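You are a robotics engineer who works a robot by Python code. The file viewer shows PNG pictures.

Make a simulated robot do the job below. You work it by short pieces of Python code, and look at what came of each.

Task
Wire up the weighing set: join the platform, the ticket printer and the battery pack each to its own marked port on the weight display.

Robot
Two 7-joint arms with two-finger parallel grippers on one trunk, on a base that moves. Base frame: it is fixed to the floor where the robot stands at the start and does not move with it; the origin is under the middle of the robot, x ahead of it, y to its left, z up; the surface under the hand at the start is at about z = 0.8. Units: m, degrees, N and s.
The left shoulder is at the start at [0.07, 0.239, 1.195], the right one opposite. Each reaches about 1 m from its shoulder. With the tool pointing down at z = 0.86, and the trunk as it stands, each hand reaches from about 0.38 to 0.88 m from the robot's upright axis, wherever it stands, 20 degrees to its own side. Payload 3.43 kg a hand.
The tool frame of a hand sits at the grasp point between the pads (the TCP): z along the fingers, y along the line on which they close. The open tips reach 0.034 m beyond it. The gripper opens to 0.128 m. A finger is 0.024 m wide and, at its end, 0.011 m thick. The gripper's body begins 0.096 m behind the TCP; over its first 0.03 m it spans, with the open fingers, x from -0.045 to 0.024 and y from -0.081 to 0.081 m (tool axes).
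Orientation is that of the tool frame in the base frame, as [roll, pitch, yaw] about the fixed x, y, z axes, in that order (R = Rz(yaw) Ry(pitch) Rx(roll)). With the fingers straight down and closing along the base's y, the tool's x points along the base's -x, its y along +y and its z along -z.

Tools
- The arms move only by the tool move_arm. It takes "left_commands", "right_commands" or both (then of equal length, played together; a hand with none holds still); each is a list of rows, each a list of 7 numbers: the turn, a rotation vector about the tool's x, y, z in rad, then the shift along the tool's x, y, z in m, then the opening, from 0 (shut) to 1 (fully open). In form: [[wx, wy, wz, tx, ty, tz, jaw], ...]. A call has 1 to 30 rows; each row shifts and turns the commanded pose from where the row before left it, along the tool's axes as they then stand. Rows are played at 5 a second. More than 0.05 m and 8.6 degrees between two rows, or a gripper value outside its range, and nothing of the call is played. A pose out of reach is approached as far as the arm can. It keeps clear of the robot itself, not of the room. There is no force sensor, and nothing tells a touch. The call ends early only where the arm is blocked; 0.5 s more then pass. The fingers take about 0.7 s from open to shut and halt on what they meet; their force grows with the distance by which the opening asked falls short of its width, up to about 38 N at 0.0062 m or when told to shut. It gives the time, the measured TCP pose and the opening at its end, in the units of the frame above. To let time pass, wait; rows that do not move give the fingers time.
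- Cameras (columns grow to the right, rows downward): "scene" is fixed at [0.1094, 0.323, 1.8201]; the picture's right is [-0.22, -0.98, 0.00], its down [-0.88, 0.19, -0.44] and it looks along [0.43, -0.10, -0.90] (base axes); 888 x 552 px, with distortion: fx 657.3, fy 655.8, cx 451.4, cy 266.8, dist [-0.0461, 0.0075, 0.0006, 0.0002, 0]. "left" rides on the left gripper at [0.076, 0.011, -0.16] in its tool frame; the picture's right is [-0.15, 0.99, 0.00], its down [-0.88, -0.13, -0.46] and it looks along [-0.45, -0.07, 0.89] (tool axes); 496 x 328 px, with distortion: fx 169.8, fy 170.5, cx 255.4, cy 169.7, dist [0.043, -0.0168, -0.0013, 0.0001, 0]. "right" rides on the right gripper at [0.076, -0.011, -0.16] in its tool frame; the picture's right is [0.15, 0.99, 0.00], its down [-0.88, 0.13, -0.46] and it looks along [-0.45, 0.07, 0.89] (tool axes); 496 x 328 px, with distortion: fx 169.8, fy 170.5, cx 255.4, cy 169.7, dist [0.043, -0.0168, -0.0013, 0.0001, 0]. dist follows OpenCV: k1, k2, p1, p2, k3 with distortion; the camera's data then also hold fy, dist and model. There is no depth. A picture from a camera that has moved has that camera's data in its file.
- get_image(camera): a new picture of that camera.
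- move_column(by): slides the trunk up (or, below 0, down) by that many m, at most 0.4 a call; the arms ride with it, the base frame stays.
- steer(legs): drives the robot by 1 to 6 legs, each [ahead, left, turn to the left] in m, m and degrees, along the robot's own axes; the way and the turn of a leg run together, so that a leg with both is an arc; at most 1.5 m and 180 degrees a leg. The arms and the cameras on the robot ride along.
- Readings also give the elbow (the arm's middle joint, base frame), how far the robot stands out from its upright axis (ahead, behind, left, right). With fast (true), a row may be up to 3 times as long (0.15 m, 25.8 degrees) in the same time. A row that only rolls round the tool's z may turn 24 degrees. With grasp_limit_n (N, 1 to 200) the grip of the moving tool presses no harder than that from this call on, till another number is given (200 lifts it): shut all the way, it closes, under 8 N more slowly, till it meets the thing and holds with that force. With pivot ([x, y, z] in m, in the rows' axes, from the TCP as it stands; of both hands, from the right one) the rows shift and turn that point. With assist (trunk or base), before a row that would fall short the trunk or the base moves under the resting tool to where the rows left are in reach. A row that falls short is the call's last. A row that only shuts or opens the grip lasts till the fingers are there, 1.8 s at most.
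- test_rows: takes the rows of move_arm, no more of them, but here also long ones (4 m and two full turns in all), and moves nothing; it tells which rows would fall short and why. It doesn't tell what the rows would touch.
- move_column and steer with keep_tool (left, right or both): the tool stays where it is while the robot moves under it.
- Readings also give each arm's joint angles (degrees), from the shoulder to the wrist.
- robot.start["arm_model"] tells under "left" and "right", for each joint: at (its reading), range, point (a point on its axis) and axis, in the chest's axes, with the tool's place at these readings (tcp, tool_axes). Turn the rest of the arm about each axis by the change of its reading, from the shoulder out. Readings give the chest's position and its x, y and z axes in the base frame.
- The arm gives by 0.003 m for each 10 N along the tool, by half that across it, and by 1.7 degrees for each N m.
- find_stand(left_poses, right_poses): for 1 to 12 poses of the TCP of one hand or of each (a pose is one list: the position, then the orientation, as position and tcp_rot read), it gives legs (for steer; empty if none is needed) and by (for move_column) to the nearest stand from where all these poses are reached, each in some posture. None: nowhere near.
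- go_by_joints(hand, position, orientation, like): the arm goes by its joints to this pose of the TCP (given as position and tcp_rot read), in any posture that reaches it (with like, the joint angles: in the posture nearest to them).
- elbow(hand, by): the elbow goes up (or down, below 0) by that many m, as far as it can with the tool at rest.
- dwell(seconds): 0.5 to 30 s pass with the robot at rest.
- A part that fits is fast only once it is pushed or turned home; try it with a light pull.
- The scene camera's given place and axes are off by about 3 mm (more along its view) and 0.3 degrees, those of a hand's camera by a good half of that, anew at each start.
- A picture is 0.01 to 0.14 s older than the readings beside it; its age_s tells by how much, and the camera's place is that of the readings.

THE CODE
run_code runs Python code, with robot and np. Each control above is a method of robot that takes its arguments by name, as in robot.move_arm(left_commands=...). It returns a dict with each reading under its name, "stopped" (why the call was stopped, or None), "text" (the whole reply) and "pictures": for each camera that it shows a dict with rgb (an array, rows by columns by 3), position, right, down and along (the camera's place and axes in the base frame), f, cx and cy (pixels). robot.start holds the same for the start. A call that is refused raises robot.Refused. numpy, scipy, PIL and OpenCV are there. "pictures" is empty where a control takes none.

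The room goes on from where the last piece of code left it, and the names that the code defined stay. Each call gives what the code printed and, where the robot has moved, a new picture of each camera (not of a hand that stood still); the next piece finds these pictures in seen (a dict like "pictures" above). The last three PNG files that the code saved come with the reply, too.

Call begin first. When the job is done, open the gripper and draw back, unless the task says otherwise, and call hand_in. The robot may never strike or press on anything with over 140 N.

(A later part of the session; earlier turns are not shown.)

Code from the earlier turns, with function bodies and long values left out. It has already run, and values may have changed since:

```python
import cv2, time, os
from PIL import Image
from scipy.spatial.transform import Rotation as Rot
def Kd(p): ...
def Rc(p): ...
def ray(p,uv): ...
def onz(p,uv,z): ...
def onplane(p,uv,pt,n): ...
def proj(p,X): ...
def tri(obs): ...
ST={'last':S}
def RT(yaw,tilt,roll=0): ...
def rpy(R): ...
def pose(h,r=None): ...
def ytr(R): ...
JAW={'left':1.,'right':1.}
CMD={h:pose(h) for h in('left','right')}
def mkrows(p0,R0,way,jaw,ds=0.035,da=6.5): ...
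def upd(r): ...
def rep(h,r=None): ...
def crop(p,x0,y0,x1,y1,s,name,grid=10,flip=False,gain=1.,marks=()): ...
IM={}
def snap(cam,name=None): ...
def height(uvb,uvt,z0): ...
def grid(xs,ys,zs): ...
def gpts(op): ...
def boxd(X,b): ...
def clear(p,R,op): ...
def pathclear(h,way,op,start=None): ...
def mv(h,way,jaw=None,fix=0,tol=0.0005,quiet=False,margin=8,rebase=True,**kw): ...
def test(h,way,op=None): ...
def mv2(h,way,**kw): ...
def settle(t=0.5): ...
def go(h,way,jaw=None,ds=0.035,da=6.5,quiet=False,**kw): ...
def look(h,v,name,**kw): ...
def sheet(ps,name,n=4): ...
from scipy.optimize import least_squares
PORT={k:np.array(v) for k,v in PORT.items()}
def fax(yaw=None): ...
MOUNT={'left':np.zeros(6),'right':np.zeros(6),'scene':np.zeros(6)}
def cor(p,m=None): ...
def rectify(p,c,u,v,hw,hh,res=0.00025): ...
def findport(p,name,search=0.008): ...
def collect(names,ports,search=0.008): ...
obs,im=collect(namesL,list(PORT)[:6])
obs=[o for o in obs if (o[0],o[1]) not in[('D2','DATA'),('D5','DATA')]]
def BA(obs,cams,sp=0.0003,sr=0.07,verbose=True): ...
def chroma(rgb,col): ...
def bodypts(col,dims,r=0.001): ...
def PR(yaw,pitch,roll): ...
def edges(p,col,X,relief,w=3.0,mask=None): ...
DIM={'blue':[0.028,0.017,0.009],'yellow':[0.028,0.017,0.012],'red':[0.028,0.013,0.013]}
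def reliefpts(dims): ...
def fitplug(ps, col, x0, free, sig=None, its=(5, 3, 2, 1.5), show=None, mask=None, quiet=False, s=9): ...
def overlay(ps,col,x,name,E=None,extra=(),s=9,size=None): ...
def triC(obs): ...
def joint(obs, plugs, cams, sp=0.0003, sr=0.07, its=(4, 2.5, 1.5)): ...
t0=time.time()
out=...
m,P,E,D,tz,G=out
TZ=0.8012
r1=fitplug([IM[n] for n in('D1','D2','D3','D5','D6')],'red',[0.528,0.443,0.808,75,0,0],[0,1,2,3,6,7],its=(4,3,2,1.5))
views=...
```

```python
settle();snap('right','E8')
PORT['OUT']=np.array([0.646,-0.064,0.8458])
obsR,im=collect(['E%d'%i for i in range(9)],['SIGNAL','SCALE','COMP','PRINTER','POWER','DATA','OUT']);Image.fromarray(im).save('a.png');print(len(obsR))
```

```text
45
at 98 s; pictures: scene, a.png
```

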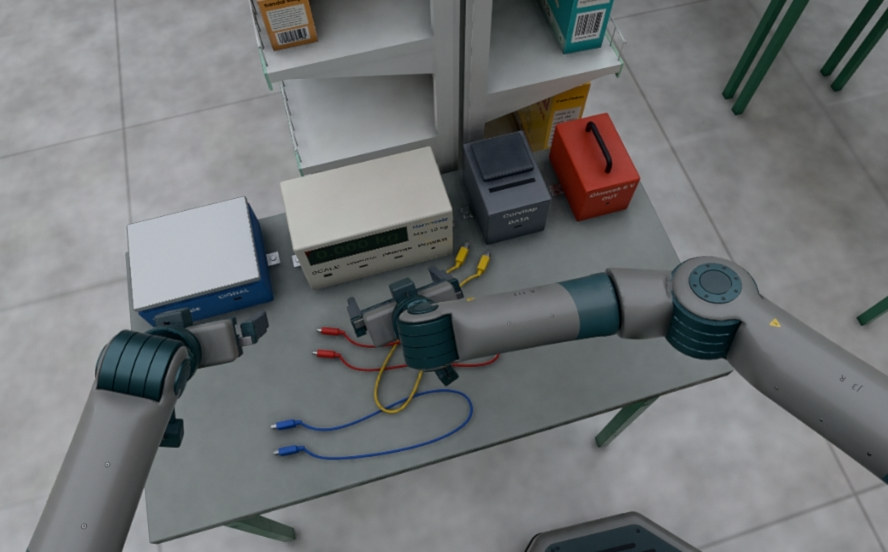

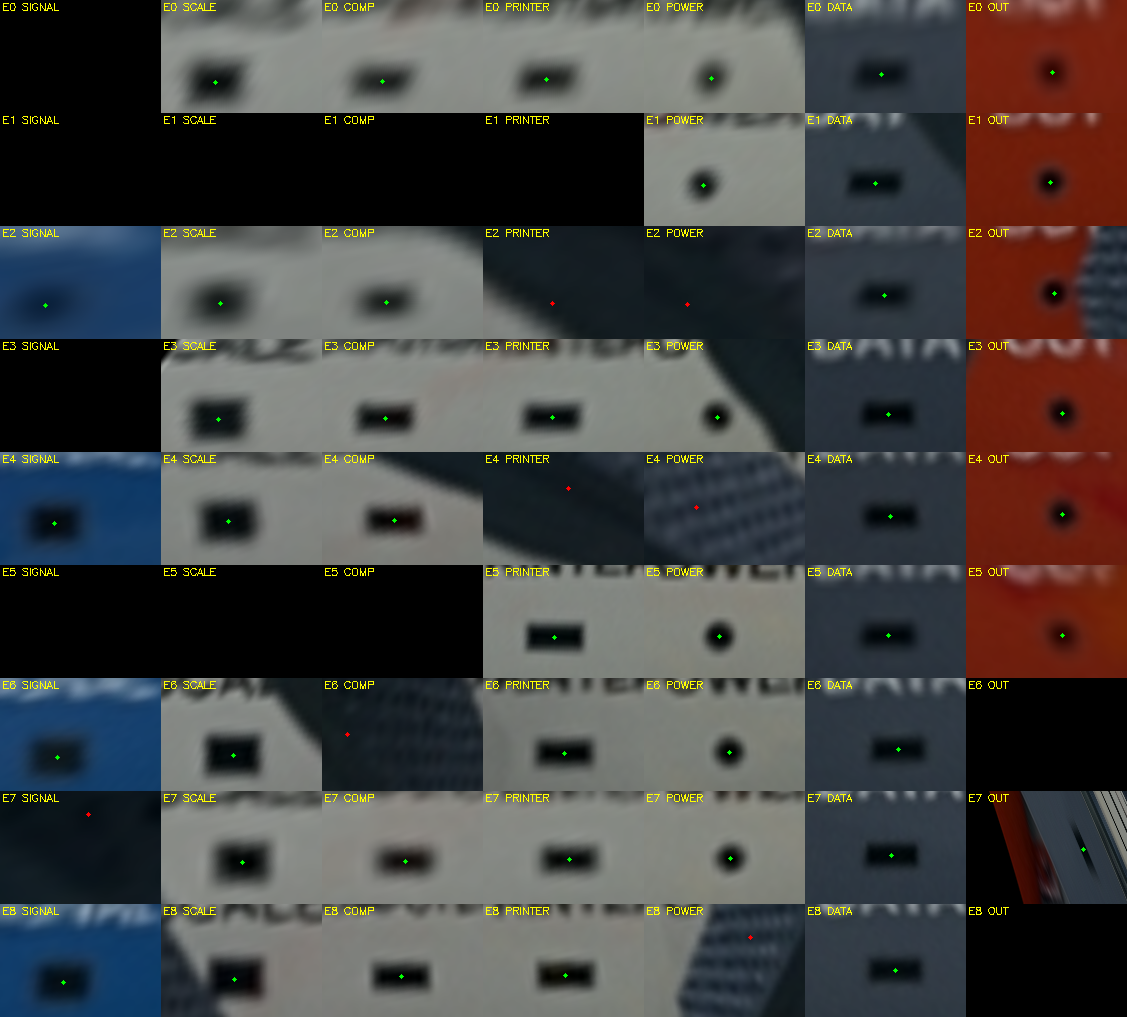

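```python
obsR=[o for o in obsR if (o[0],o[1]) not in[('E7','OUT'),('E8','SCALE'),('E2','SIGNAL')]]
print('right alone');m,P,E=BA(obsR,['right'])
print('both');m,P,E=BA(obs+obsR,['left','right'],sp=0.0004,sr=0.09)
```

```text
right alone
rms px 0.046208951687780234 max 0.1298149071693615
right [-0.1312 -0.0798  0.0199] [3.1759 0.4639 1.2468] sd [0.1091 0.0883 0.0721] [0.6767 1.0103 0.7527]
COMP [0.6135 0.3716 0.843 ] sd mm [1.028  0.8564 1.1195]
DATA [0.6326 0.1017 0.8439] sd mm [0.6661 0.7475 1.0402]
OUT [ 0.6444 -0.0628  0.8442] sd mm [0.7698 0.7398 1.1065]
POWER [0.6219 0.2514 0.8434] sd mm [0.8115 0.7304 1.0619]
PRINTER [0.6179 0.3115 0.8432] sd mm [0.9054 0.7465 1.0856]
SCALE [0.6092 0.4317 0.8428] sd mm [1.1702 1.085  1.1942]
SIGNAL [0.5978 0.5811 0.8427] sd mm [1.7854 2.468  1.3495]
pose noise [0.043  0.04   0.0384] [0.2106 0.1958 0.2671]
both
rms px 0.04075565958428727 max 0.1722753585702037
left [-0.0579 -0.0654 -0.2548] [ 2.1337  1.7224 -2.6253] sd [0.1104 0.0714 0.0656] [0.5209 0.8549 0.565 ]
right [-0.1555 -0.0981  0.1251] [2.1111 2.2374 1.1861] sd [0.1226 0.0702 0.0687] [0.5471 0.8874 0.588 ]
COMP [0.6146 0.3707 0.8453] sd mm [0.5155 0.5332 0.799 ]
DATA [0.6336 0.101  0.8456] sd mm [0.5519 0.573  0.8123]
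OUT [ 0.645  -0.0634  0.8459] sd mm [0.7537 0.6103 0.908 ]
POWER [0.6232 0.2508 0.8454] sd mm [0.5087 0.5449 0.7938]
PRINTER [0.6189 0.3107 0.8454] sd mm [0.499  0.5361 0.7929]
SCALE [0.6103 0.4306 0.8453] sd mm [0.5458 0.5388 0.814 ]
SIGNAL [0.5994 0.5802 0.8453] sd mm [0.663  0.5557 0.8723]
pose noise [0.0445 0.0624 0.041 ] [0.3008 0.18   0.3861]
at 98 s; pictures: none, as the robot has not moved
```

```python
MOUNT['right']=m['right'];MOUNT['left']=(MOUNT['left']+m['left'])/2;PORT.update(P);TZ=0.8008
mv('right',[((0.50,0.22,0.96),RT(15,35)),((0.48,0.02,1.02),RT(10,30))])
r=upd(robot.steer(legs=[[0,0.20,0]]));print(r['robot x, y, heading'])
r=upd(robot.go_by_joints(hand='left',position=[0.45,0.62,1.05],orientation=rpy(RT(0,30)),like=[40,70,-30,115,65,-80,40]))
CMD['left']=(np.array([0.45,0.62,1.05]),RT(0,30));CMD['right']=pose('right');rep('left');rep('right')
```

```text
right t 100.9 p [0.4781 0.0217 1.0171] ytr [ 9.85 30.6   0.26] open 0.1278 err mm [-1.9  1.7 -2.9] q [83.1, 17.0, -78.0, 119.2, 57.8, -100.8, 85.5] elb [0.3902, -0.3338, 1.1502] stopped None
   clear [(42.1, 'fing-disp'), (48.2, 'fing-table'), (78.7, 'fing-pr')]
[-0.1, 0.2039, 0.0]
left t 108.0 p [0.4508 0.6195 1.0492] ytr [-0.25 29.9  -0.09] open 0.1279 err mm [ 0.8 -0.5 -0.8] q [49.8, 69.6, -29.7, 127.9, 69.7, -95.0, 45.4] elb [0.1146, 0.8368, 1.111] stopped None
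right t 108.0 p [0.4778 0.2192 1.0173] ytr [ 9.75 30.5  -0.09] open 0.1278 err mm [0. 0. 0.] q [83.5, 17.0, -78.5, 119.2, 58.1, -100.7, 85.6] elb [0.3897, -0.1294, 1.1552] stopped None
at 108 s; pictures: scene, right, left
```

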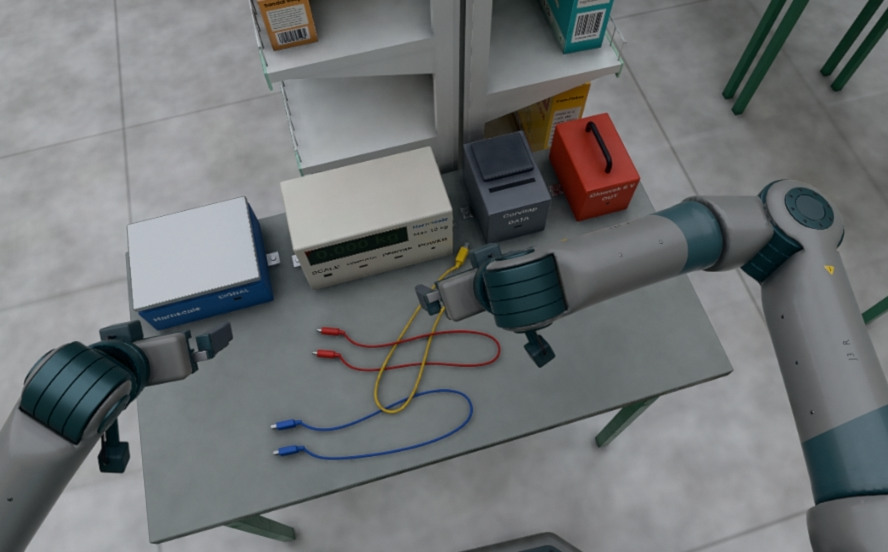

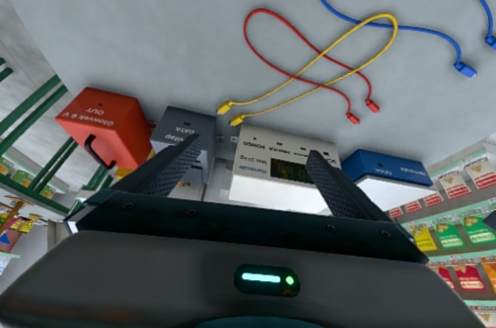

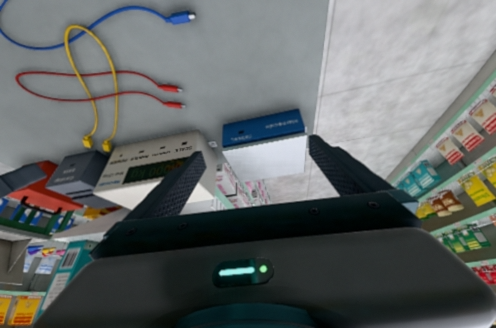

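```python
def padview(p,sgn,op):
    c=cor(p);tp,tR=p['tp'],p['tR']
    im,A,B,uv=rectify(c,tp+tR@np.array([0,sgn*op/2,0.01]),tR[:,0],tR[:,2],0.025,0.04,0.000125)
    im=(255*(im/255.)**.6).astype(np.uint8)
    for x in(-.012,0,.012): X=int((x+.025)/.000125);cv2.line(im,(X,0),(X,640),(0,255,0),1)
    for z in(0,.034): Y=int((z-.01+.04)/.000125);cv2.line(im,(0,Y),(400,Y),(0,255,0),1)
    return im
pl=snap('left');pr=snap('right')
Image.fromarray(np.hstack([padview(IM['D1'],1,.1279),padview(IM['D1'],-1,.1279),padview(IM['E1'],1,.1278),padview(IM['E1'],-1,.1278)])).save('a.png')
def jaw(h,op,**kw):
    JAW[h]=op/0.128
    r=upd(robot.move_arm(**{h+'_commands':[[0,0,0,0,0,0,JAW[h]]]},**kw));return r[h+'_opening']
print(jaw('left',0.016),jaw('right',0.016));settle()
pl=snap('left','JL');pr=snap('right','JR');print(ST['last']['left_opening'],ST['last']['right_opening'])
def tipmarks(p,op): return [proj(cor(p),p['tp']+p['tR']@np.array([x,s*op/2,z])) for x in(-.012,.012) for s in(1,-1) for z in(0,.034)]
Image.fromarray(np.hstack([crop(pl,205,115,295,205,9,None,flip=True,gain=1.6,marks=tipmarks(pl,.016)),crop(pr,215,115,305,205,9,None,flip=True,gain=1.6,marks=tipmarks(pr,.016))])).save('b.png')
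```

```text
0.0157 0.0154
0.0157 0.0154
at 111 s; pictures: scene, right, left, a.png, b.png
```

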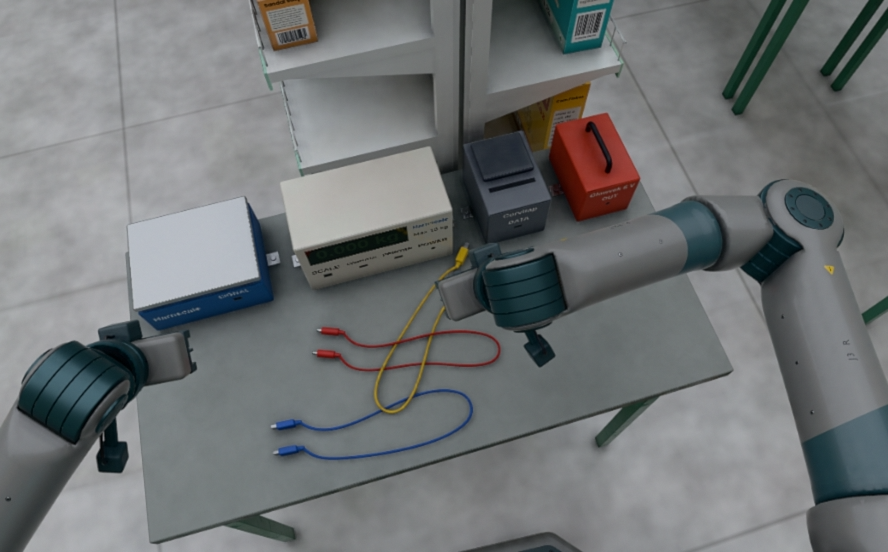

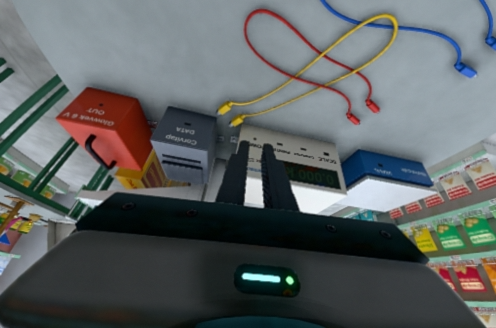

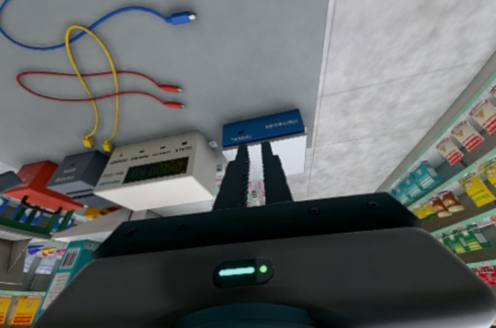

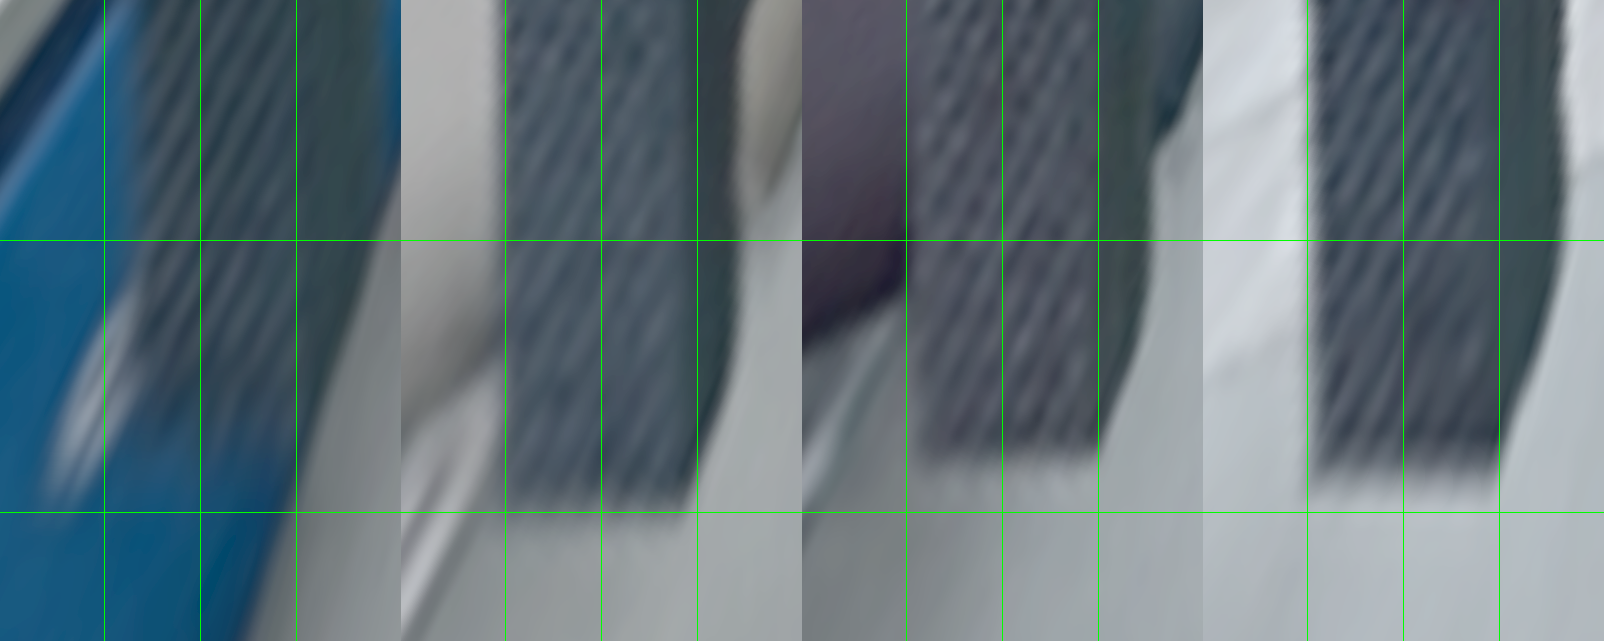

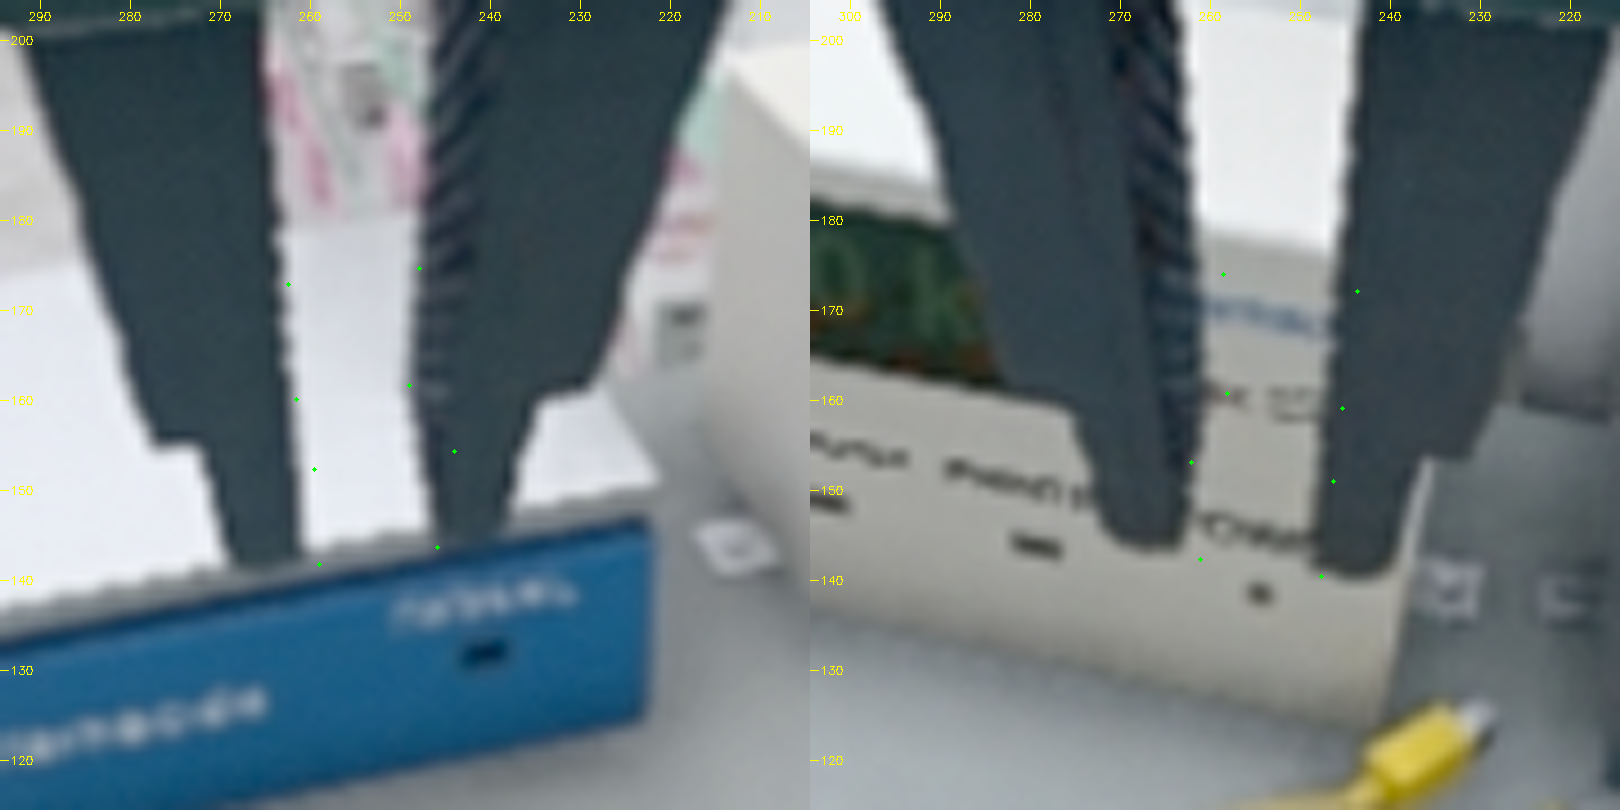

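```python
def step(h,d,rot=None,n=1,hold=0,**kw):
    # small step in base axes from the commanded pose
    p,R=CMD[h];R1=R if rot is None else Rot.from_rotvec(rot).as_matrix()@R
    p1=p+np.array(d,float)
    rows=mkrows(p,R,[(p1,R1)],JAW[h],ds=max(np.linalg.norm(d)/n,1e-6)*1.0001 if np.linalg.norm(d)/n<0.035 else 0.035)+[[0,0,0,0,0,0,JAW[h]]]*hold
    r=upd(robot.move_arm(**{h+'_commands':rows},**kw))
    if r['stopped']: print('STOPPED',r['text']);CMD[h]=pose(h)
    else: CMD[h]=(p1,R1)
    return pose(h)
def lowpt(h,op=None):
    p,R=pose(h);op=ST['last'][h+'_opening']
    return (p+grid([-.012,.012],[-op/2,op/2],[0.034])@R.T)[:,2].min()
for h,xy in(('right',(0.48,0.02)),('left',(0.46,0.63))):
    mv2(h,[((*xy,0.90),RT(4,30)),((*xy,0.846),RT(4,30))]);settle()
    z0=None
    for i in range(14):
        p,R=step(h,[0,0,-0.001],hold=1);e=p-CMD[h][0]
        print(h,'cmd %.4f meas %.4f low %.4f'%(CMD[h][0][2],p[2],lowpt(h)),np.round(e*1e3,1),ytr(R))
        if z0 is None: z0=e[2]
        if e[2]-z0>0.0035: break
    step(h,[0,0,0.05],n=2)
```

```text
right t 113.2 p [0.4789 0.0237 0.8445] ytr [ 4.1  30.1   0.17] open 0.0154 err mm [-1.1  3.7 -1.5] q [65.5, 44.4, -85.2, 125.6, 39.1, -83.0, 78.3] elb [0.2717, -0.3156, 1.0636] stopped None
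   clear [(9.8, 'fing-table'), (116.3, 'body-table'), (121.8, 'cam-table')]
right cmd 0.8450 meas 0.8437 low 0.8082 [-0.6  1.3 -1.3] [ 4.1  30.1   0.17]
right cmd 0.8440 meas 0.8436 low 0.8081 [ 0.1  0.5 -0.4] [ 4.05 30.    0.26]
right cmd 0.8430 meas 0.8431 low 0.8076 [-1.   2.2  0.1] [ 4.05 30.    0.26]
right cmd 0.8420 meas 0.8418 low 0.8063 [-0.9  1.2 -0.2] [ 4.05 30.    0.26]
right cmd 0.8410 meas 0.8413 low 0.8058 [-1.1  1.1  0.3] [ 4.05 30.    0.26]
right cmd 0.8400 meas 0.8389 low 0.8034 [-1.1  0.2 -1.1] [ 4.05 30.    0.26]
right cmd 0.8390 meas 0.8377 low 0.8022 [-1.5  1.6 -1.3] [ 4.05 30.    0.26]
right cmd 0.8380 meas 0.8364 low 0.8009 [-1.6  1.7 -1.6] [ 4.05 30.    0.26]
right cmd 0.8370 meas 0.8368 low 0.8013 [-2.5  1.5 -0.2] [ 4.05 30.    0.26]
right cmd 0.8360 meas 0.8352 low 0.7997 [-0.3  0.4 -0.8] [ 4.1  30.1   0.17]
right cmd 0.8350 meas 0.8351 low 0.7997 [-0.4  0.4  0.1] [ 4.05 30.2   0.09]
right cmd 0.8340 meas 0.8351 low 0.7997 [-0.4  0.4  1.1] [ 4.05 30.2   0.09]
right cmd 0.8330 meas 0.8351 low 0.7997 [-0.4  0.3  2.1] [ 4.05 30.2   0.09]
right cmd 0.8320 meas 0.8351 low 0.7997 [-0.4  0.4  3.1] [ 4.05 30.2   0.09]
left t 124.1 p [0.4611 0.6317 0.8467] ytr [ 3.75 29.6  -0.09] open 0.0157 err mm [1.1 1.7 0.7] q [26.3, 67.9, -36.9, 121.9, 46.4, -73.0, 49.6] elb [0.0745, 0.8327, 1.0454] stopped None
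   clear [(9.8, 'fing-table'), (108.3, 'fing-plat'), (116.3, 'body-table')]
left cmd 0.8450 meas 0.8465 low 0.8110 [1.5 0.5 1.5] [ 3.75 29.6  -0.09]
left cmd 0.8440 meas 0.8449 low 0.8094 [ 1.2 -0.2  0.9] [ 3.75 29.6  -0.09]
left cmd 0.8430 meas 0.8441 low 0.8086 [ 2.6 -0.3  1.1] [ 3.75 29.6  -0.09]
left cmd 0.8420 meas 0.8426 low 0.8071 [1.2 0.2 0.6] [ 3.75 29.6  -0.09]
left cmd 0.8410 meas 0.8418 low 0.8063 [1.6 0.1 0.8] [ 3.75 29.6  -0.09]
left cmd 0.8400 meas 0.8401 low 0.8046 [-0.6 -0.8  0.1] [ 3.75 29.6  -0.09]
left cmd 0.8390 meas 0.8391 low 0.8036 [-0.9  1.4  0.1] [ 3.75 29.6  -0.09]
left cmd 0.8380 meas 0.8375 low 0.8020 [ 0.5 -0.8 -0.5] [ 3.75 29.6  -0.09]
left cmd 0.8370 meas 0.8356 low 0.8001 [ 0.   0.5 -1.4] [ 3.75 29.6  -0.09]
left cmd 0.8360 meas 0.8369 low 0.8014 [-0.3  0.3  0.9] [ 3.75 29.6  -0.09]
left cmd 0.8350 meas 0.8359 low 0.8004 [1.3 0.3 0.9] [ 3.75 29.6  -0.09]
left cmd 0.8340 meas 0.8358 low 0.8003 [1.6 0.2 1.8] [ 3.7 29.8  0. ]
left cmd 0.8330 meas 0.8357 low 0.8003 [1.4 0.1 2.7] [ 3.85 30.1   0.09]
left cmd 0.8320 meas 0.8357 low 0.8003 [1.3 0.1 3.7] [ 3.85 30.3   0.09]
at 133 s; pictures: scene, right, left
```

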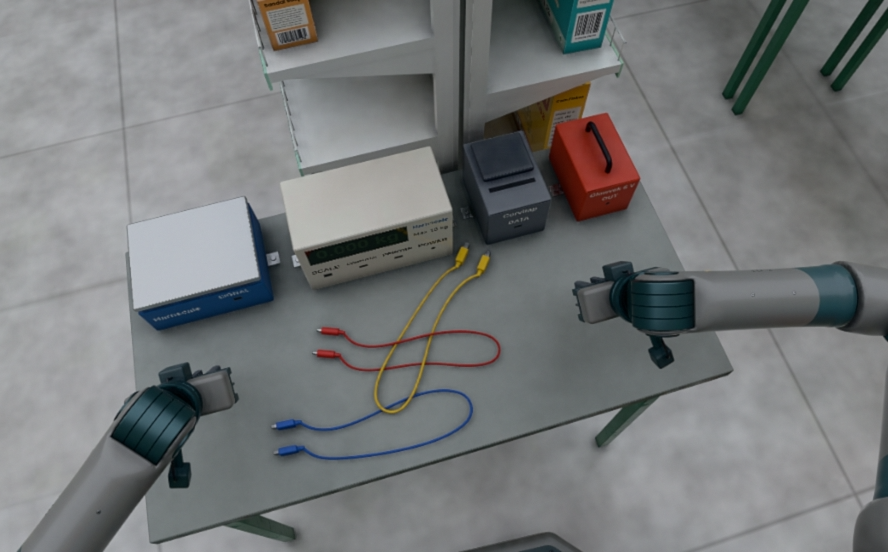

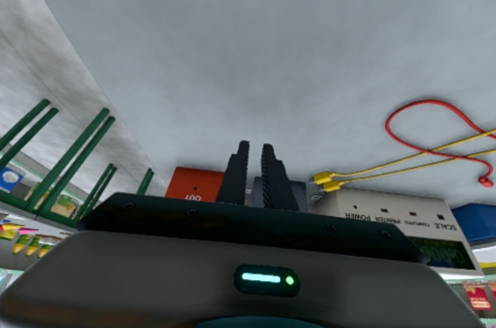

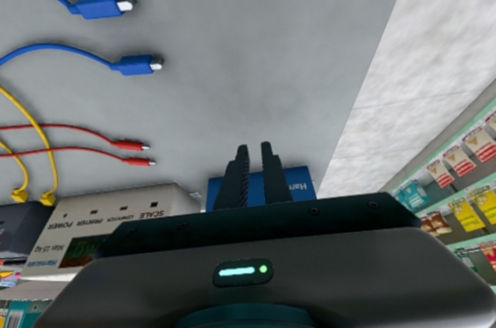

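```python
TZ=0.8000
mv2('right',[((0.52,0.10,0.90),RT(4,30)),((0.575,0.13,0.872),RT(4,30))],jaw=0.6);settle(1)
def camfix(p,names):
    # true hand shift relative to its reading, from the ports seen (rotation kept)
    c=cor(p);U=[]
    for k in names:
        d=findport(p,k,0.005)
        if d and d['ok']: U.append((k,d['uv']))
    def res(t):
        q=dict(c);q['position']=c['position']+t
        return np.concatenate([proj(q,PORT[k])-u for k,u in U]+[t/0.01*0.05])
    s=least_squares(res,np.zeros(3),x_scale=1e-3);return s.x,[k for k,u in U],s.fun[:-3].std()
c0=None
for d in [(0,0,0)]+[(0,0,-.001)]*4+[(0,0,.0005)]*4+[(0,.0005,0)]*4+[(0,-.0005,0)]*3+[(0,0,0)]*2:
    if any(d): step('right',d,hold=1)
    else: settle(0.5)
    p=snap('right');t,ks,rms=camfix(p,['DATA','POWER','PRINTER','COMP','OUT'])
    if c0 is None: c0=CMD['right'][0].copy()
    print('cmd',np.round((CMD['right'][0]-c0)*1e3,1),'read',np.round((p['tp']-c0)*1e3,1),'cam',np.round((p['tp']+t-c0)*1e3,2),ytr(p['tR']),len(ks),round(rms,2))
```

```text
right t 134.4 p [0.5743 0.131  0.87  ] ytr [ 4.   29.8   0.17] open 0.0769 err mm [-0.7  1.  -2. ] q [71.2, 26.6, -83.7, 105.1, 44.5, -83.4, 74.4] elb [0.3477, -0.2026, 1.0743] stopped None
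   clear [(29.7, 'fing-pr'), (36.6, 'fing-table'), (44.6, 'fing-disp')]
cmd [0. 0. 0.] read [ 0.4  0.5 -1.9] cam [ 0.59 -0.27 -2.  ] [ 4.05 29.9   0.26] 5 0.07
cmd [ 0.  0. -1.] read [ 0.9  1.  -3.6] cam [ 0.78  0.26 -4.22] [ 4.05 29.9   0.26] 5 0.14
cmd [ 0.  0. -2.] read [-0.9  1.3 -3.4] cam [ 0.13  1.97 -3.21] [ 4.05 29.9   0.26] 5 0.07
cmd [ 0.  0. -3.] read [-0.2  0.  -5.5] cam [-0.22 -0.6  -5.  ] [ 4.05 29.9   0.26] 5 0.08
cmd [ 0.  0. -4.] read [-1.3  1.3 -5. ] cam [-1.75  1.31 -4.49] [ 4.05 29.9   0.26] 5 0.07
cmd [ 0.   0.  -3.5] read [-1.5 -0.2 -5.8] cam [-1.74 -0.03 -5.76] [ 4.05 29.9   0.26] 5 0.05
cmd [ 0.  0. -3.] read [-0.8  0.3 -5.7] cam [-0.94  0.1  -6.04] [ 4.05 29.9   0.26] 5 0.09
cmd [ 0.   0.  -2.5] read [-0.5  1.1 -2.3] cam [-0.48  1.19 -2.49] [ 4.05 29.9   0.26] 5 0.06
cmd [ 0.  0. -2.] read [-1.   0.4 -3.8] cam [-1.21 -0.94 -2.49] [ 4.05 29.9   0.26] 5 0.17
cmd [ 0.   0.5 -2. ] read [-0.9  1.  -4.3] cam [-1.29  1.83 -4.69] [ 4.05 29.9   0.26] 5 0.08
cmd [ 0.  1. -2.] read [-0.6  1.8 -2.9] cam [-1.3   0.59 -1.8 ] [ 4.05 29.9   0.26] 5 0.1
cmd [ 0.   1.5 -2. ] read [-1.   1.9 -2.8] cam [-1.66  0.71 -1.79] [ 4.05 29.9   0.26] 5 0.1
cmd [ 0.  2. -2.] read [-1.   2.1 -2.5] cam [-3.4   0.94 -1.76] [ 4.05 29.9   0.26] 4 0.05
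cmd [ 0.   1.5 -2. ] read [ 0.2  0.9 -4. ] cam [ 0.72  0.65 -3.45] [ 4.05 29.9   0.26] 5 0.09
cmd [ 0.  1. -2.] read [ 0.1  0.9 -4. ] cam [ 0.57  0.62 -3.39] [ 4.05 29.9   0.26] 5 0.09
cmd [ 0.   0.5 -2. ] read [-0.1  0.8 -4. ] cam [ 0.49  0.64 -3.43] [ 4.05 29.9   0.26] 5 0.08
cmd [ 0.   0.5 -2. ] read [-1.7  0.  -3.4] cam [-2.66 -1.5  -3.2 ] [ 4.05 29.9   0.26] 5 0.11
cmd [ 0.   0.5 -2. ] read [-1.7  0.  -3.5] cam [-2.65 -1.5  -3.23] [ 4.05 29.9   0.26] 5 0.12
at 146 s; pictures: scene, right
```

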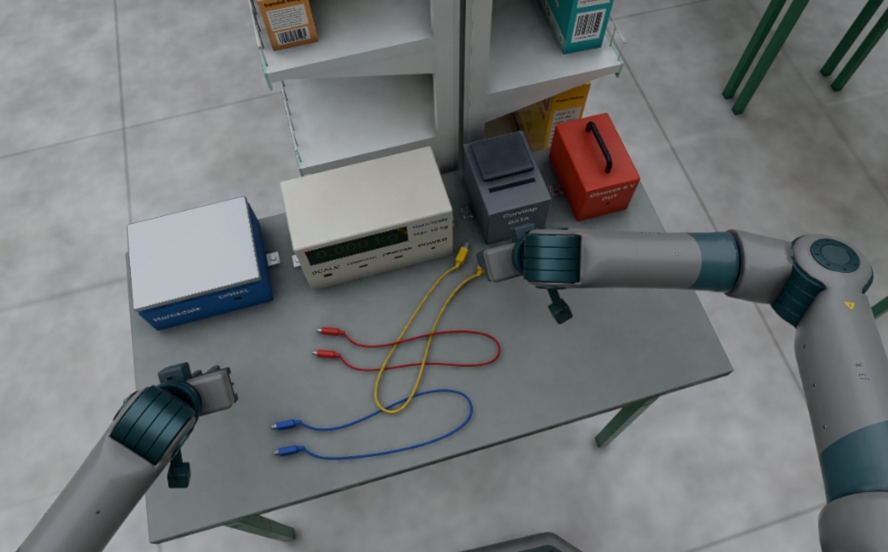

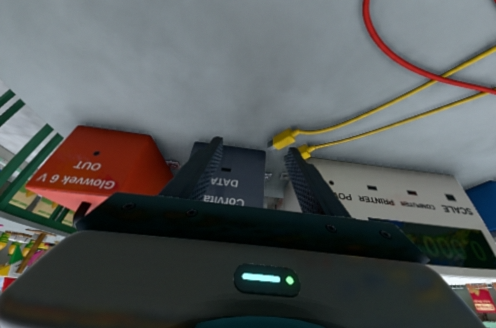

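```python
def probe(h='right',ks=['DATA','POWER','PRINTER','COMP','OUT'],tag=''):
    p=snap(h);t,k,rms=camfix(p,ks);r=ST['last']
    print(tag,r['clock'],'cmd',np.round((CMD[h][0]-c0)*1e3,1),'read',np.round((p['tp']-c0)*1e3,1),'cam',np.round((p['tp']+t-c0)*1e3,2),ytr(p['tR']),r[h+'_joint angles'],r['chest position'])
for i in range(5): settle(0.5);probe(tag='dwell')
settle(3);probe(tag='dwell3')
for i in range(5): upd(robot.move_arm(right_commands=[[0,0,0,0,0,0,JAW['right']]]*2));probe(tag='zero')
for i in range(5): step('right',(0,0,0.001),hold=0);probe(tag='up');settle(1.0);probe(tag='  dw')
```

```text
dwell 146.0 cmd [ 0.   0.5 -2. ] read [-1.7  0.  -3.4] cam [-2.64 -1.57 -3.22] [ 4.05 29.9   0.26] [71.0, 26.7, -83.6, 105.3, 44.1, -83.4, 74.5] [-0.0931, 0.2037, 1.1994]
dwell 146.6 cmd [ 0.   0.5 -2. ] read [-1.7  0.1 -3.4] cam [-2.65 -1.45 -3.2 ] [ 4.05 29.9   0.26] [71.0, 26.7, -83.6, 105.3, 44.1, -83.4, 74.5] [-0.0931, 0.2037, 1.1994]
dwell 147.1 cmd [ 0.   0.5 -2. ] read [-1.7  0.  -3.4] cam [-2.64 -1.55 -3.2 ] [ 4.05 29.9   0.26] [71.0, 26.7, -83.6, 105.3, 44.1, -83.4, 74.5] [-0.0931, 0.2037, 1.1994]
dwell 147.6 cmd [ 0.   0.5 -2. ] read [-1.7  0.  -3.4] cam [-2.64 -1.58 -3.2 ] [ 4.05 29.9   0.26] [71.0, 26.7, -83.6, 105.3, 44.1, -83.4, 74.5] [-0.0931, 0.2037, 1.1994]
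dwell 148.1 cmd [ 0.   0.5 -2. ] read [-1.7  0.  -3.4] cam [-2.63 -1.57 -3.2 ] [ 4.05 29.9   0.26] [71.0, 26.7, -83.6, 105.3, 44.1, -83.4, 74.5] [-0.0931, 0.2037, 1.1994]
dwell3 151.1 cmd [ 0.   0.5 -2. ] read [-1.7  0.  -3.4] cam [-2.63 -1.56 -3.2 ] [ 4.05 29.9   0.26] [71.0, 26.7, -83.6, 105.3, 44.1, -83.4, 74.5] [-0.0931, 0.2037, 1.1994]
zero 151.5 cmd [ 0.   0.5 -2. ] read [-1.7  0.  -3.4] cam [-2.63 -1.55 -3.22] [ 4.05 29.9   0.26] [71.0, 26.7, -83.6, 105.3, 44.1, -83.4, 74.5] [-0.0931, 0.2037, 1.1994]
zero 152.0 cmd [ 0.   0.5 -2. ] read [-1.7  0.  -3.4] cam [-2.63 -1.56 -3.21] [ 4.05 29.9   0.26] [71.0, 26.7, -83.6, 105.3, 44.1, -83.4, 74.5] [-0.0931, 0.2037, 1.1994]
zero 152.5 cmd [ 0.   0.5 -2. ] read [-1.7  0.  -3.4] cam [-2.64 -1.55 -3.21] [ 4.05 29.9   0.26] [71.0, 26.7, -83.6, 105.3, 44.1, -83.4, 74.5] [-0.0931, 0.2037, 1.1994]
zero 153.0 cmd [ 0.   0.5 -2. ] read [-1.7  0.  -3.4] cam [-2.63 -1.59 -3.21] [ 4.05 29.9   0.26] [71.0, 26.7, -83.6, 105.3, 44.1, -83.4, 74.5] [-0.0931, 0.2037, 1.1994]
zero 153.5 cmd [ 0.   0.5 -2. ] read [-1.7  0.  -3.4] cam [-2.62 -1.56 -3.21] [ 4.05 29.9   0.26] [71.0, 26.7, -83.6, 105.3, 44.1, -83.4, 74.5] [-0.0931, 0.2037, 1.1994]
up 154.0 cmd [ 0.   0.5 -1. ] read [-1.3  2.2 -3.1] cam [-0.33  2.65 -3.08] [ 4.05 29.9   0.26] [71.0, 26.7, -83.5, 105.3, 44.2, -83.4, 74.4] [-0.0931, 0.2037, 1.1994]
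  dw 155.0 cmd [ 0.   0.5 -1. ] read [-1.2  2.2 -2.9] cam [-0.21  2.64 -2.82] [ 4.05 29.9   0.26] [71.0, 26.7, -83.5, 105.2, 44.3, -83.4, 74.4] [-0.0931, 0.2037, 1.1994]
up 155.5 cmd [ 0.   0.5 -0. ] read [-0.8  1.3 -0.9] cam [-0.62 -0.59 -1.86] [ 4.05 29.9   0.26] [71.1, 26.7, -83.5, 105.3, 44.3, -83.5, 74.4] [-0.0931, 0.2037, 1.1994]
  dw 156.5 cmd [ 0.   0.5 -0. ] read [-0.7  1.2 -0.7] cam [-0.59 -0.62 -1.59] [ 4.05 29.9   0.26] [71.1, 26.7, -83.5, 105.3, 44.3, -83.5, 74.4] [-0.0931, 0.2037, 1.1994]
up 157.0 cmd [0.  0.5 1. ] read [-0.7  0.7 -1.4] cam [-1.46  1.5  -0.55] [ 4.05 29.9   0.26] [71.2, 26.7, -83.4, 105.4, 44.4, -83.6, 74.4] [-0.0931, 0.2037, 1.1994]
  dw 158.0 cmd [0.  0.5 1. ] read [-1.   0.7 -1.3] cam [-0.14 -0.13 -0.93] [ 4.05 29.9   0.26] [71.2, 26.7, -83.4, 105.3, 44.4, -83.6, 74.3] [-0.0931, 0.2037, 1.1994]
up 158.5 cmd [0.  0.5 2. ] read [-1.4  0.5  0. ] cam [-0.89  1.75 -1.5 ] [ 4.05 29.9   0.26] [71.2, 26.8, -83.4, 105.5, 44.5, -83.7, 74.3] [-0.0931, 0.2037, 1.1994]
  dw 159.5 cmd [0.  0.5 2. ] read [-1.4  0.3  0.2] cam [-0.94  1.37 -1.15] [ 4.05 29.9   0.26] [71.2, 26.8, -83.3, 105.5, 44.5, -83.7, 74.3] [-0.0931, 0.2037, 1.1994]
up 160.0 cmd [0.  0.5 3. ] read [0.3 0.3 0.4] cam [ 0.61 -0.6   0.74] [ 4.05 29.9   0.26] [71.2, 26.7, -83.3, 105.4, 44.5, -83.7, 74.4] [-0.0931, 0.2037, 1.1994]
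  dw 161.0 cmd [0.  0.5 3. ] read [0.3 0.4 0.4] cam [ 0.62 -0.41  0.8 ] [ 4.05 29.9   0.26] [71.2, 26.7, -83.3, 105.4, 44.5, -83.7, 74.4] [-0.0931, 0.2037, 1.1994]
at 161 s; pictures: scene, right
```

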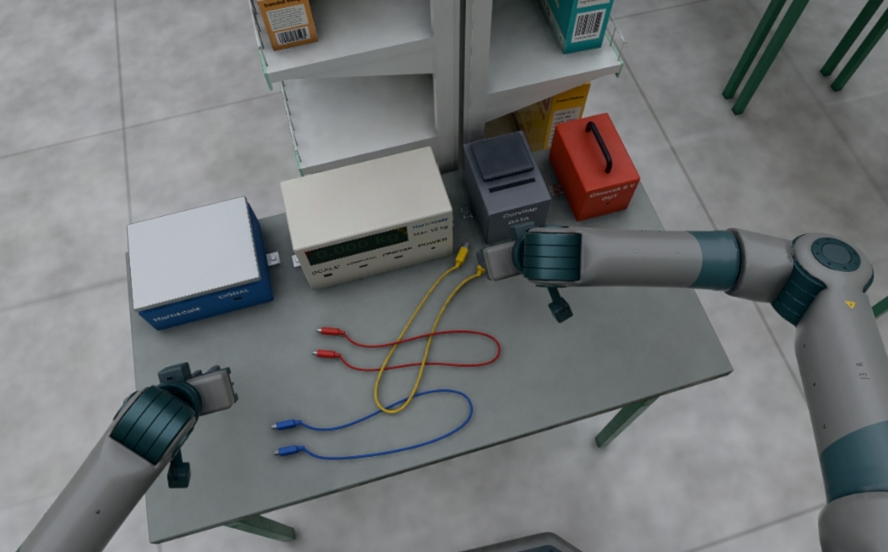

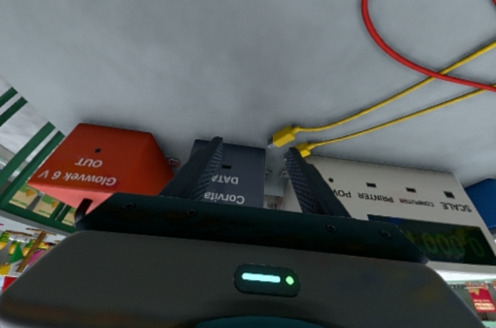

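```python
def grasp_pose(x,col,tilt=20,low=0.0008,front=0.004,yaw=None):
    yaw=x[3] if yaw is None else yaw
    R=RT(yaw,tilt);f=np.array([np.cos(np.radians(yaw)),np.sin(np.radians(yaw)),0]);t=np.radians(tilt)
    tip=np.array([x[0],x[1],TZ+low+0.012*np.sin(t)])+f*(DIM[col][0]/2-front-0.012*np.cos(t))
    return tip-0.034*R[:,2],R
mv2('left',[((0.45,0.70,1.0),RT(0,30))])
g,Rg=grasp_pose(r1,'red');print(g,pathclear('right',[(g,Rg)],0.03,start=(g+[0,0,.05],Rg)))
way=[((0.52,0.22,0.95),RT(30,25)),(g+[-0.01,-0.02,0.07],Rg),(g+[0,0,0.02],Rg)]
test('right',way+[(g,Rg)],0.03)
jaw('right',0.03)
p=look('right',way,'G0')
r1=fitplug([p],'red',[*r1[:2],TZ+0.0057,r1[3],0,0],[0,1,3],show='a.png')
```

```text
left t 162.3 p [0.4504 0.7008 0.9969] ytr [ 0.25 29.8  -0.09] open 0.0156 err mm [ 0.4  0.8 -3.1] q [34.0, 82.1, -27.7, 121.0, 70.4, -74.4, 36.1] elb [0.0383, 0.8624, 1.1508] stopped None
   clear [(51.4, 'fing-table'), (109.1, 'fing-plat'), (158.0, 'body-table')]
[0.5228 0.4301 0.8369] [(0.8, 'fing-table'), (5.8, 'body-disp'), (54.9, 'fing-disp')]
4 every row is in reach [(0.8, 'fing-table'), (5.8, 'body-disp'), (31.9, 'fing-pr')]
right t 167.0 p [0.5224 0.43   0.8571] ytr [72.3 19.9  0. ] open 0.0302 err mm [-0.4 -0.1  0.2] q [75.5, -4.8, -86.4, 72.0, 73.2, -70.0, 4.3] elb [0.383, 0.0296, 1.0896] stopped None
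red c [0.5265 0.444  0.8057] ypr [72.4  0.   0. ] dims [27.  11.4 11.4] n [47] rms 0.11 sd [0.11 0.24 0.42]
at 167 s; pictures: scene, right, left, a.png
```

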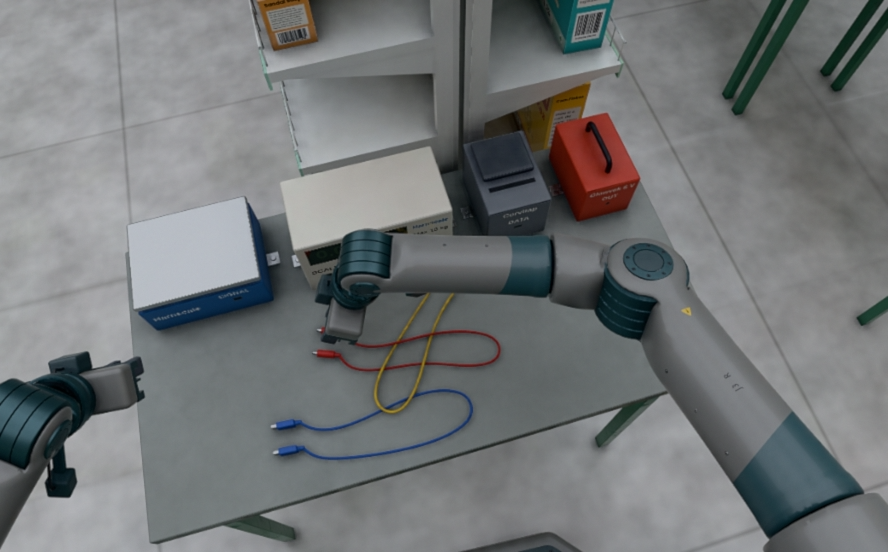

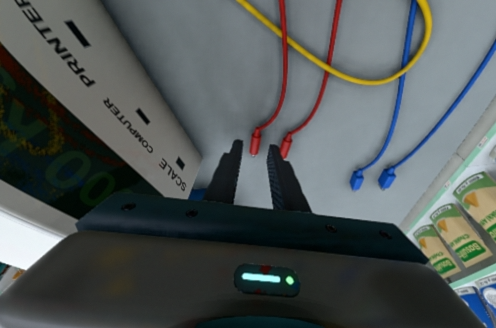

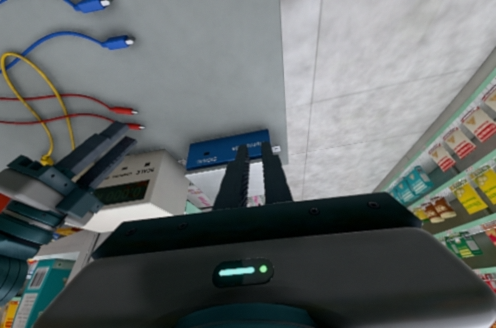

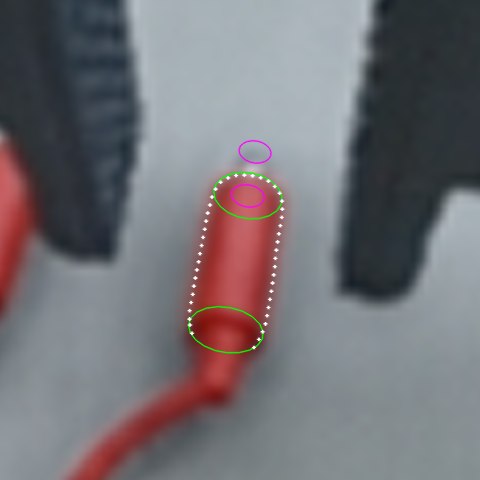

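```python
def grasp_pose(x,col,tilt=20,low=0.0008,front=0.004,yaw=None,roll=0):
    yaw=x[3] if yaw is None else yaw
    R=RT(yaw,tilt);f=np.array([np.cos(np.radians(yaw)),np.sin(np.radians(yaw)),0]);t=np.radians(tilt)
    tip=np.array([x[0],x[1],TZ+low+0.012*np.sin(t)])+f*(DIM[col][0]/2-front-0.012*np.cos(t))
    g=tip-0.034*R[:,2]
    if roll:
        Q=Rot.from_rotvec(np.radians(roll)*f).as_matrix();g=x[:3]+Q@(g-x[:3]);R=Q@R
    return g,R
def goto_fine(h,p,R,tol=0.0012,tries=3,verbose=True):
    # nudges the commanded pose till the reading is at p
    for i in range(tries):
        q,Rq=pose(h);e=p-q
        if np.linalg.norm(e)<tol: break
        if np.linalg.norm(e)>0.008: print('large error',e);break
        step(h,e*0.8,hold=1)
    if verbose: print(h,'fine err mm',np.round((pose(h)[0]-p)*1e3,1),'low %.4f'%lowpt(h),ytr(pose(h)[1]))
g,Rg=grasp_pose(r1,'red',roll=-3,low=0.0012);print(pathclear('right',[(g,Rg)],0.024))
jaw('right',0.024)
mv2('right',[(g+[0,0,0.012],Rg)],margin=5);mv2('right',[(g+[0,0,0.001],Rg)],margin=-1);settle()
goto_fine('right',g,Rg);settle()
p=snap('right','G1')
r1=fitplug([p],'red',[*r1[:2],TZ+0.0057,r1[3],0,0],[0,1,3],show='a.png')
def intool(x,p):
    R=p['tR'].T@PR(*x[3:6]);return p['tR'].T@(x[:3]-p['tp']),R
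print(intool(r1,p))
```

```text
[(0.0, 'fing-table'), (10.8, 'body-disp'), (58.8, 'fing-disp')]
right t 168.5 p [0.5206 0.4314 0.8491] ytr [72.93 20.32 -2.63] open 0.024 err mm [-0.3 -0.4 -0.1] q [75.2, -4.8, -87.8, 73.6, 70.0, -68.9, 5.9] elb [0.3792, 0.0298, 1.088] stopped None
   clear [(12.0, 'fing-table'), (14.7, 'body-disp'), (58.9, 'fing-disp')]
right t 169.2 p [0.5205 0.4317 0.8364] ytr [72.83 20.32 -2.63] open 0.024 err mm [-0.4 -0.1 -1.8] q [74.2, -5.0, -88.2, 72.7, 69.3, -68.1, 5.4] elb [0.381, 0.0336, 1.0807] stopped None
   clear [(1.0, 'fing-table'), (12.8, 'body-disp'), (58.9, 'fing-disp')]
right fine err mm [-0.5 -0.1 -0.8] low 0.7998 [72.83 20.32 -2.63]
red c [0.5267 0.4442 0.8057] ypr [72.6  0.   0. ] dims [27.  11.4 11.4] n [48] rms 0.16 sd [0.12 0.25 0.4 ]
(array([-0.0022, -0.0009,  0.0336]), array([[-0.9377, -0.0193, -0.3469],
       [-0.0037,  0.9989, -0.0458],
       [ 0.3475, -0.0417, -0.9368]]))
at 170 s; pictures: scene, right, a.png
```

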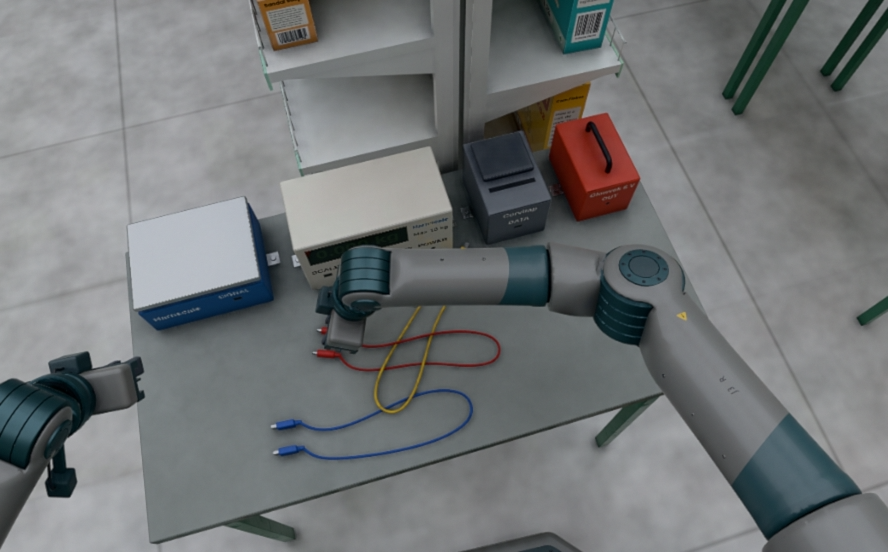

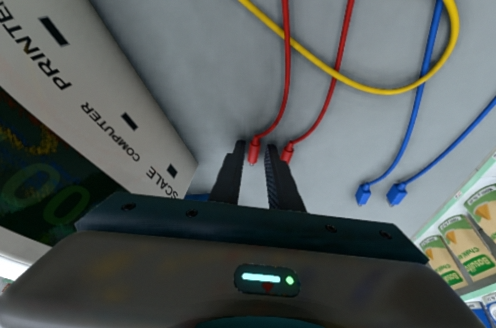

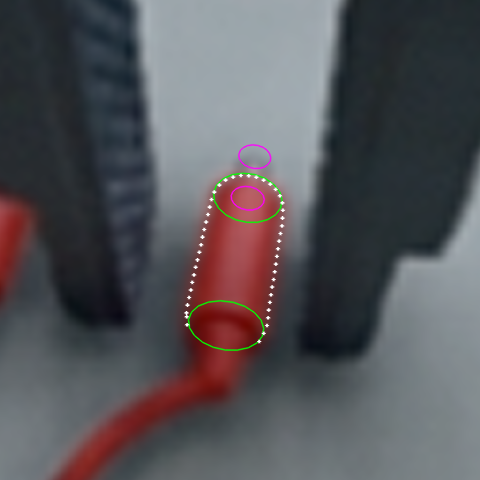

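```python
def xfrom(c,R,col): 
    e=Rot.from_matrix(R).as_euler('xyz',degrees=True);return np.r_[c,e[2],e[1],e[0],DIM[col]]
def inworld(H,p,col): return xfrom(p['tp']+p['tR']@H[0],p['tR']@H[1],col)
print(jaw('right',0.0));settle()
p=snap('right','G2');rep('right')
r1g=fitplug([p],'red',r1[:6],[0,1,3]);H=intool(r1g,p);print(H[0])
step('right',[0,0,0.01],n=2);step('right',[-0.01,0,0.03],n=2);settle()
p2=snap('right','G3');rep('right')
x=inworld(H,p2,'red');print(x)
x2=fitplug([p2],'red',x[:6],[0,1,2,3,4],sig=[1,1,1,5,5,5,1,1,1]);print(intool(x2,p2)[0])
overlay([p],'red',r1g,'a.png');overlay([p2],'red',x,'b.png')
a=np.hstack([np.array(Image.open('a.png')),np.array(Image.open('b.png'))]);os.remove('b.png');Image.fromarray(a).save('a.png')
```

```text
0.0102
right t 171.7 p [0.52   0.4323 0.8363] ytr [72.22 20.42 -2.62] open 0.0101 err mm [-0.9  0.5 -1.9] q [74.2, -5.1, -88.2, 72.8, 69.1, -68.2, 6.1] elb [0.3798, 0.0302, 1.0813] stopped None
red c [0.5248 0.446  0.8057] ypr [73.1  0.   0. ] dims [27.  11.4 11.4] n [49] rms 0.29 sd [0.13 0.29 1.2 ]
[-0.0029  0.001   0.0337]
right t 174.0 p [0.5104 0.4333 0.8777] ytr [72.16 20.33 -2.81] open 0.0101 err mm [-0.5  1.5 -0.5] q [77.2, -4.4, -87.2, 76.9, 70.8, -70.9, 9.1] elb [0.388, 0.0289, 1.105] stopped None
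[ 0.5153  0.4469  0.8471 73.0486  0.0996 -0.1877  0.027   0.0114  0.0114]
red c [0.5148 0.4468 0.8443] ypr [73.1  0.8 -0.2] dims [27.  11.4 11.4] n [47] rms 0.3 sd [0.18 0.51 0.69 1.08 2.23]
[-0.0017  0.0016  0.0362]
at 174 s; pictures: scene, right, a.png
```

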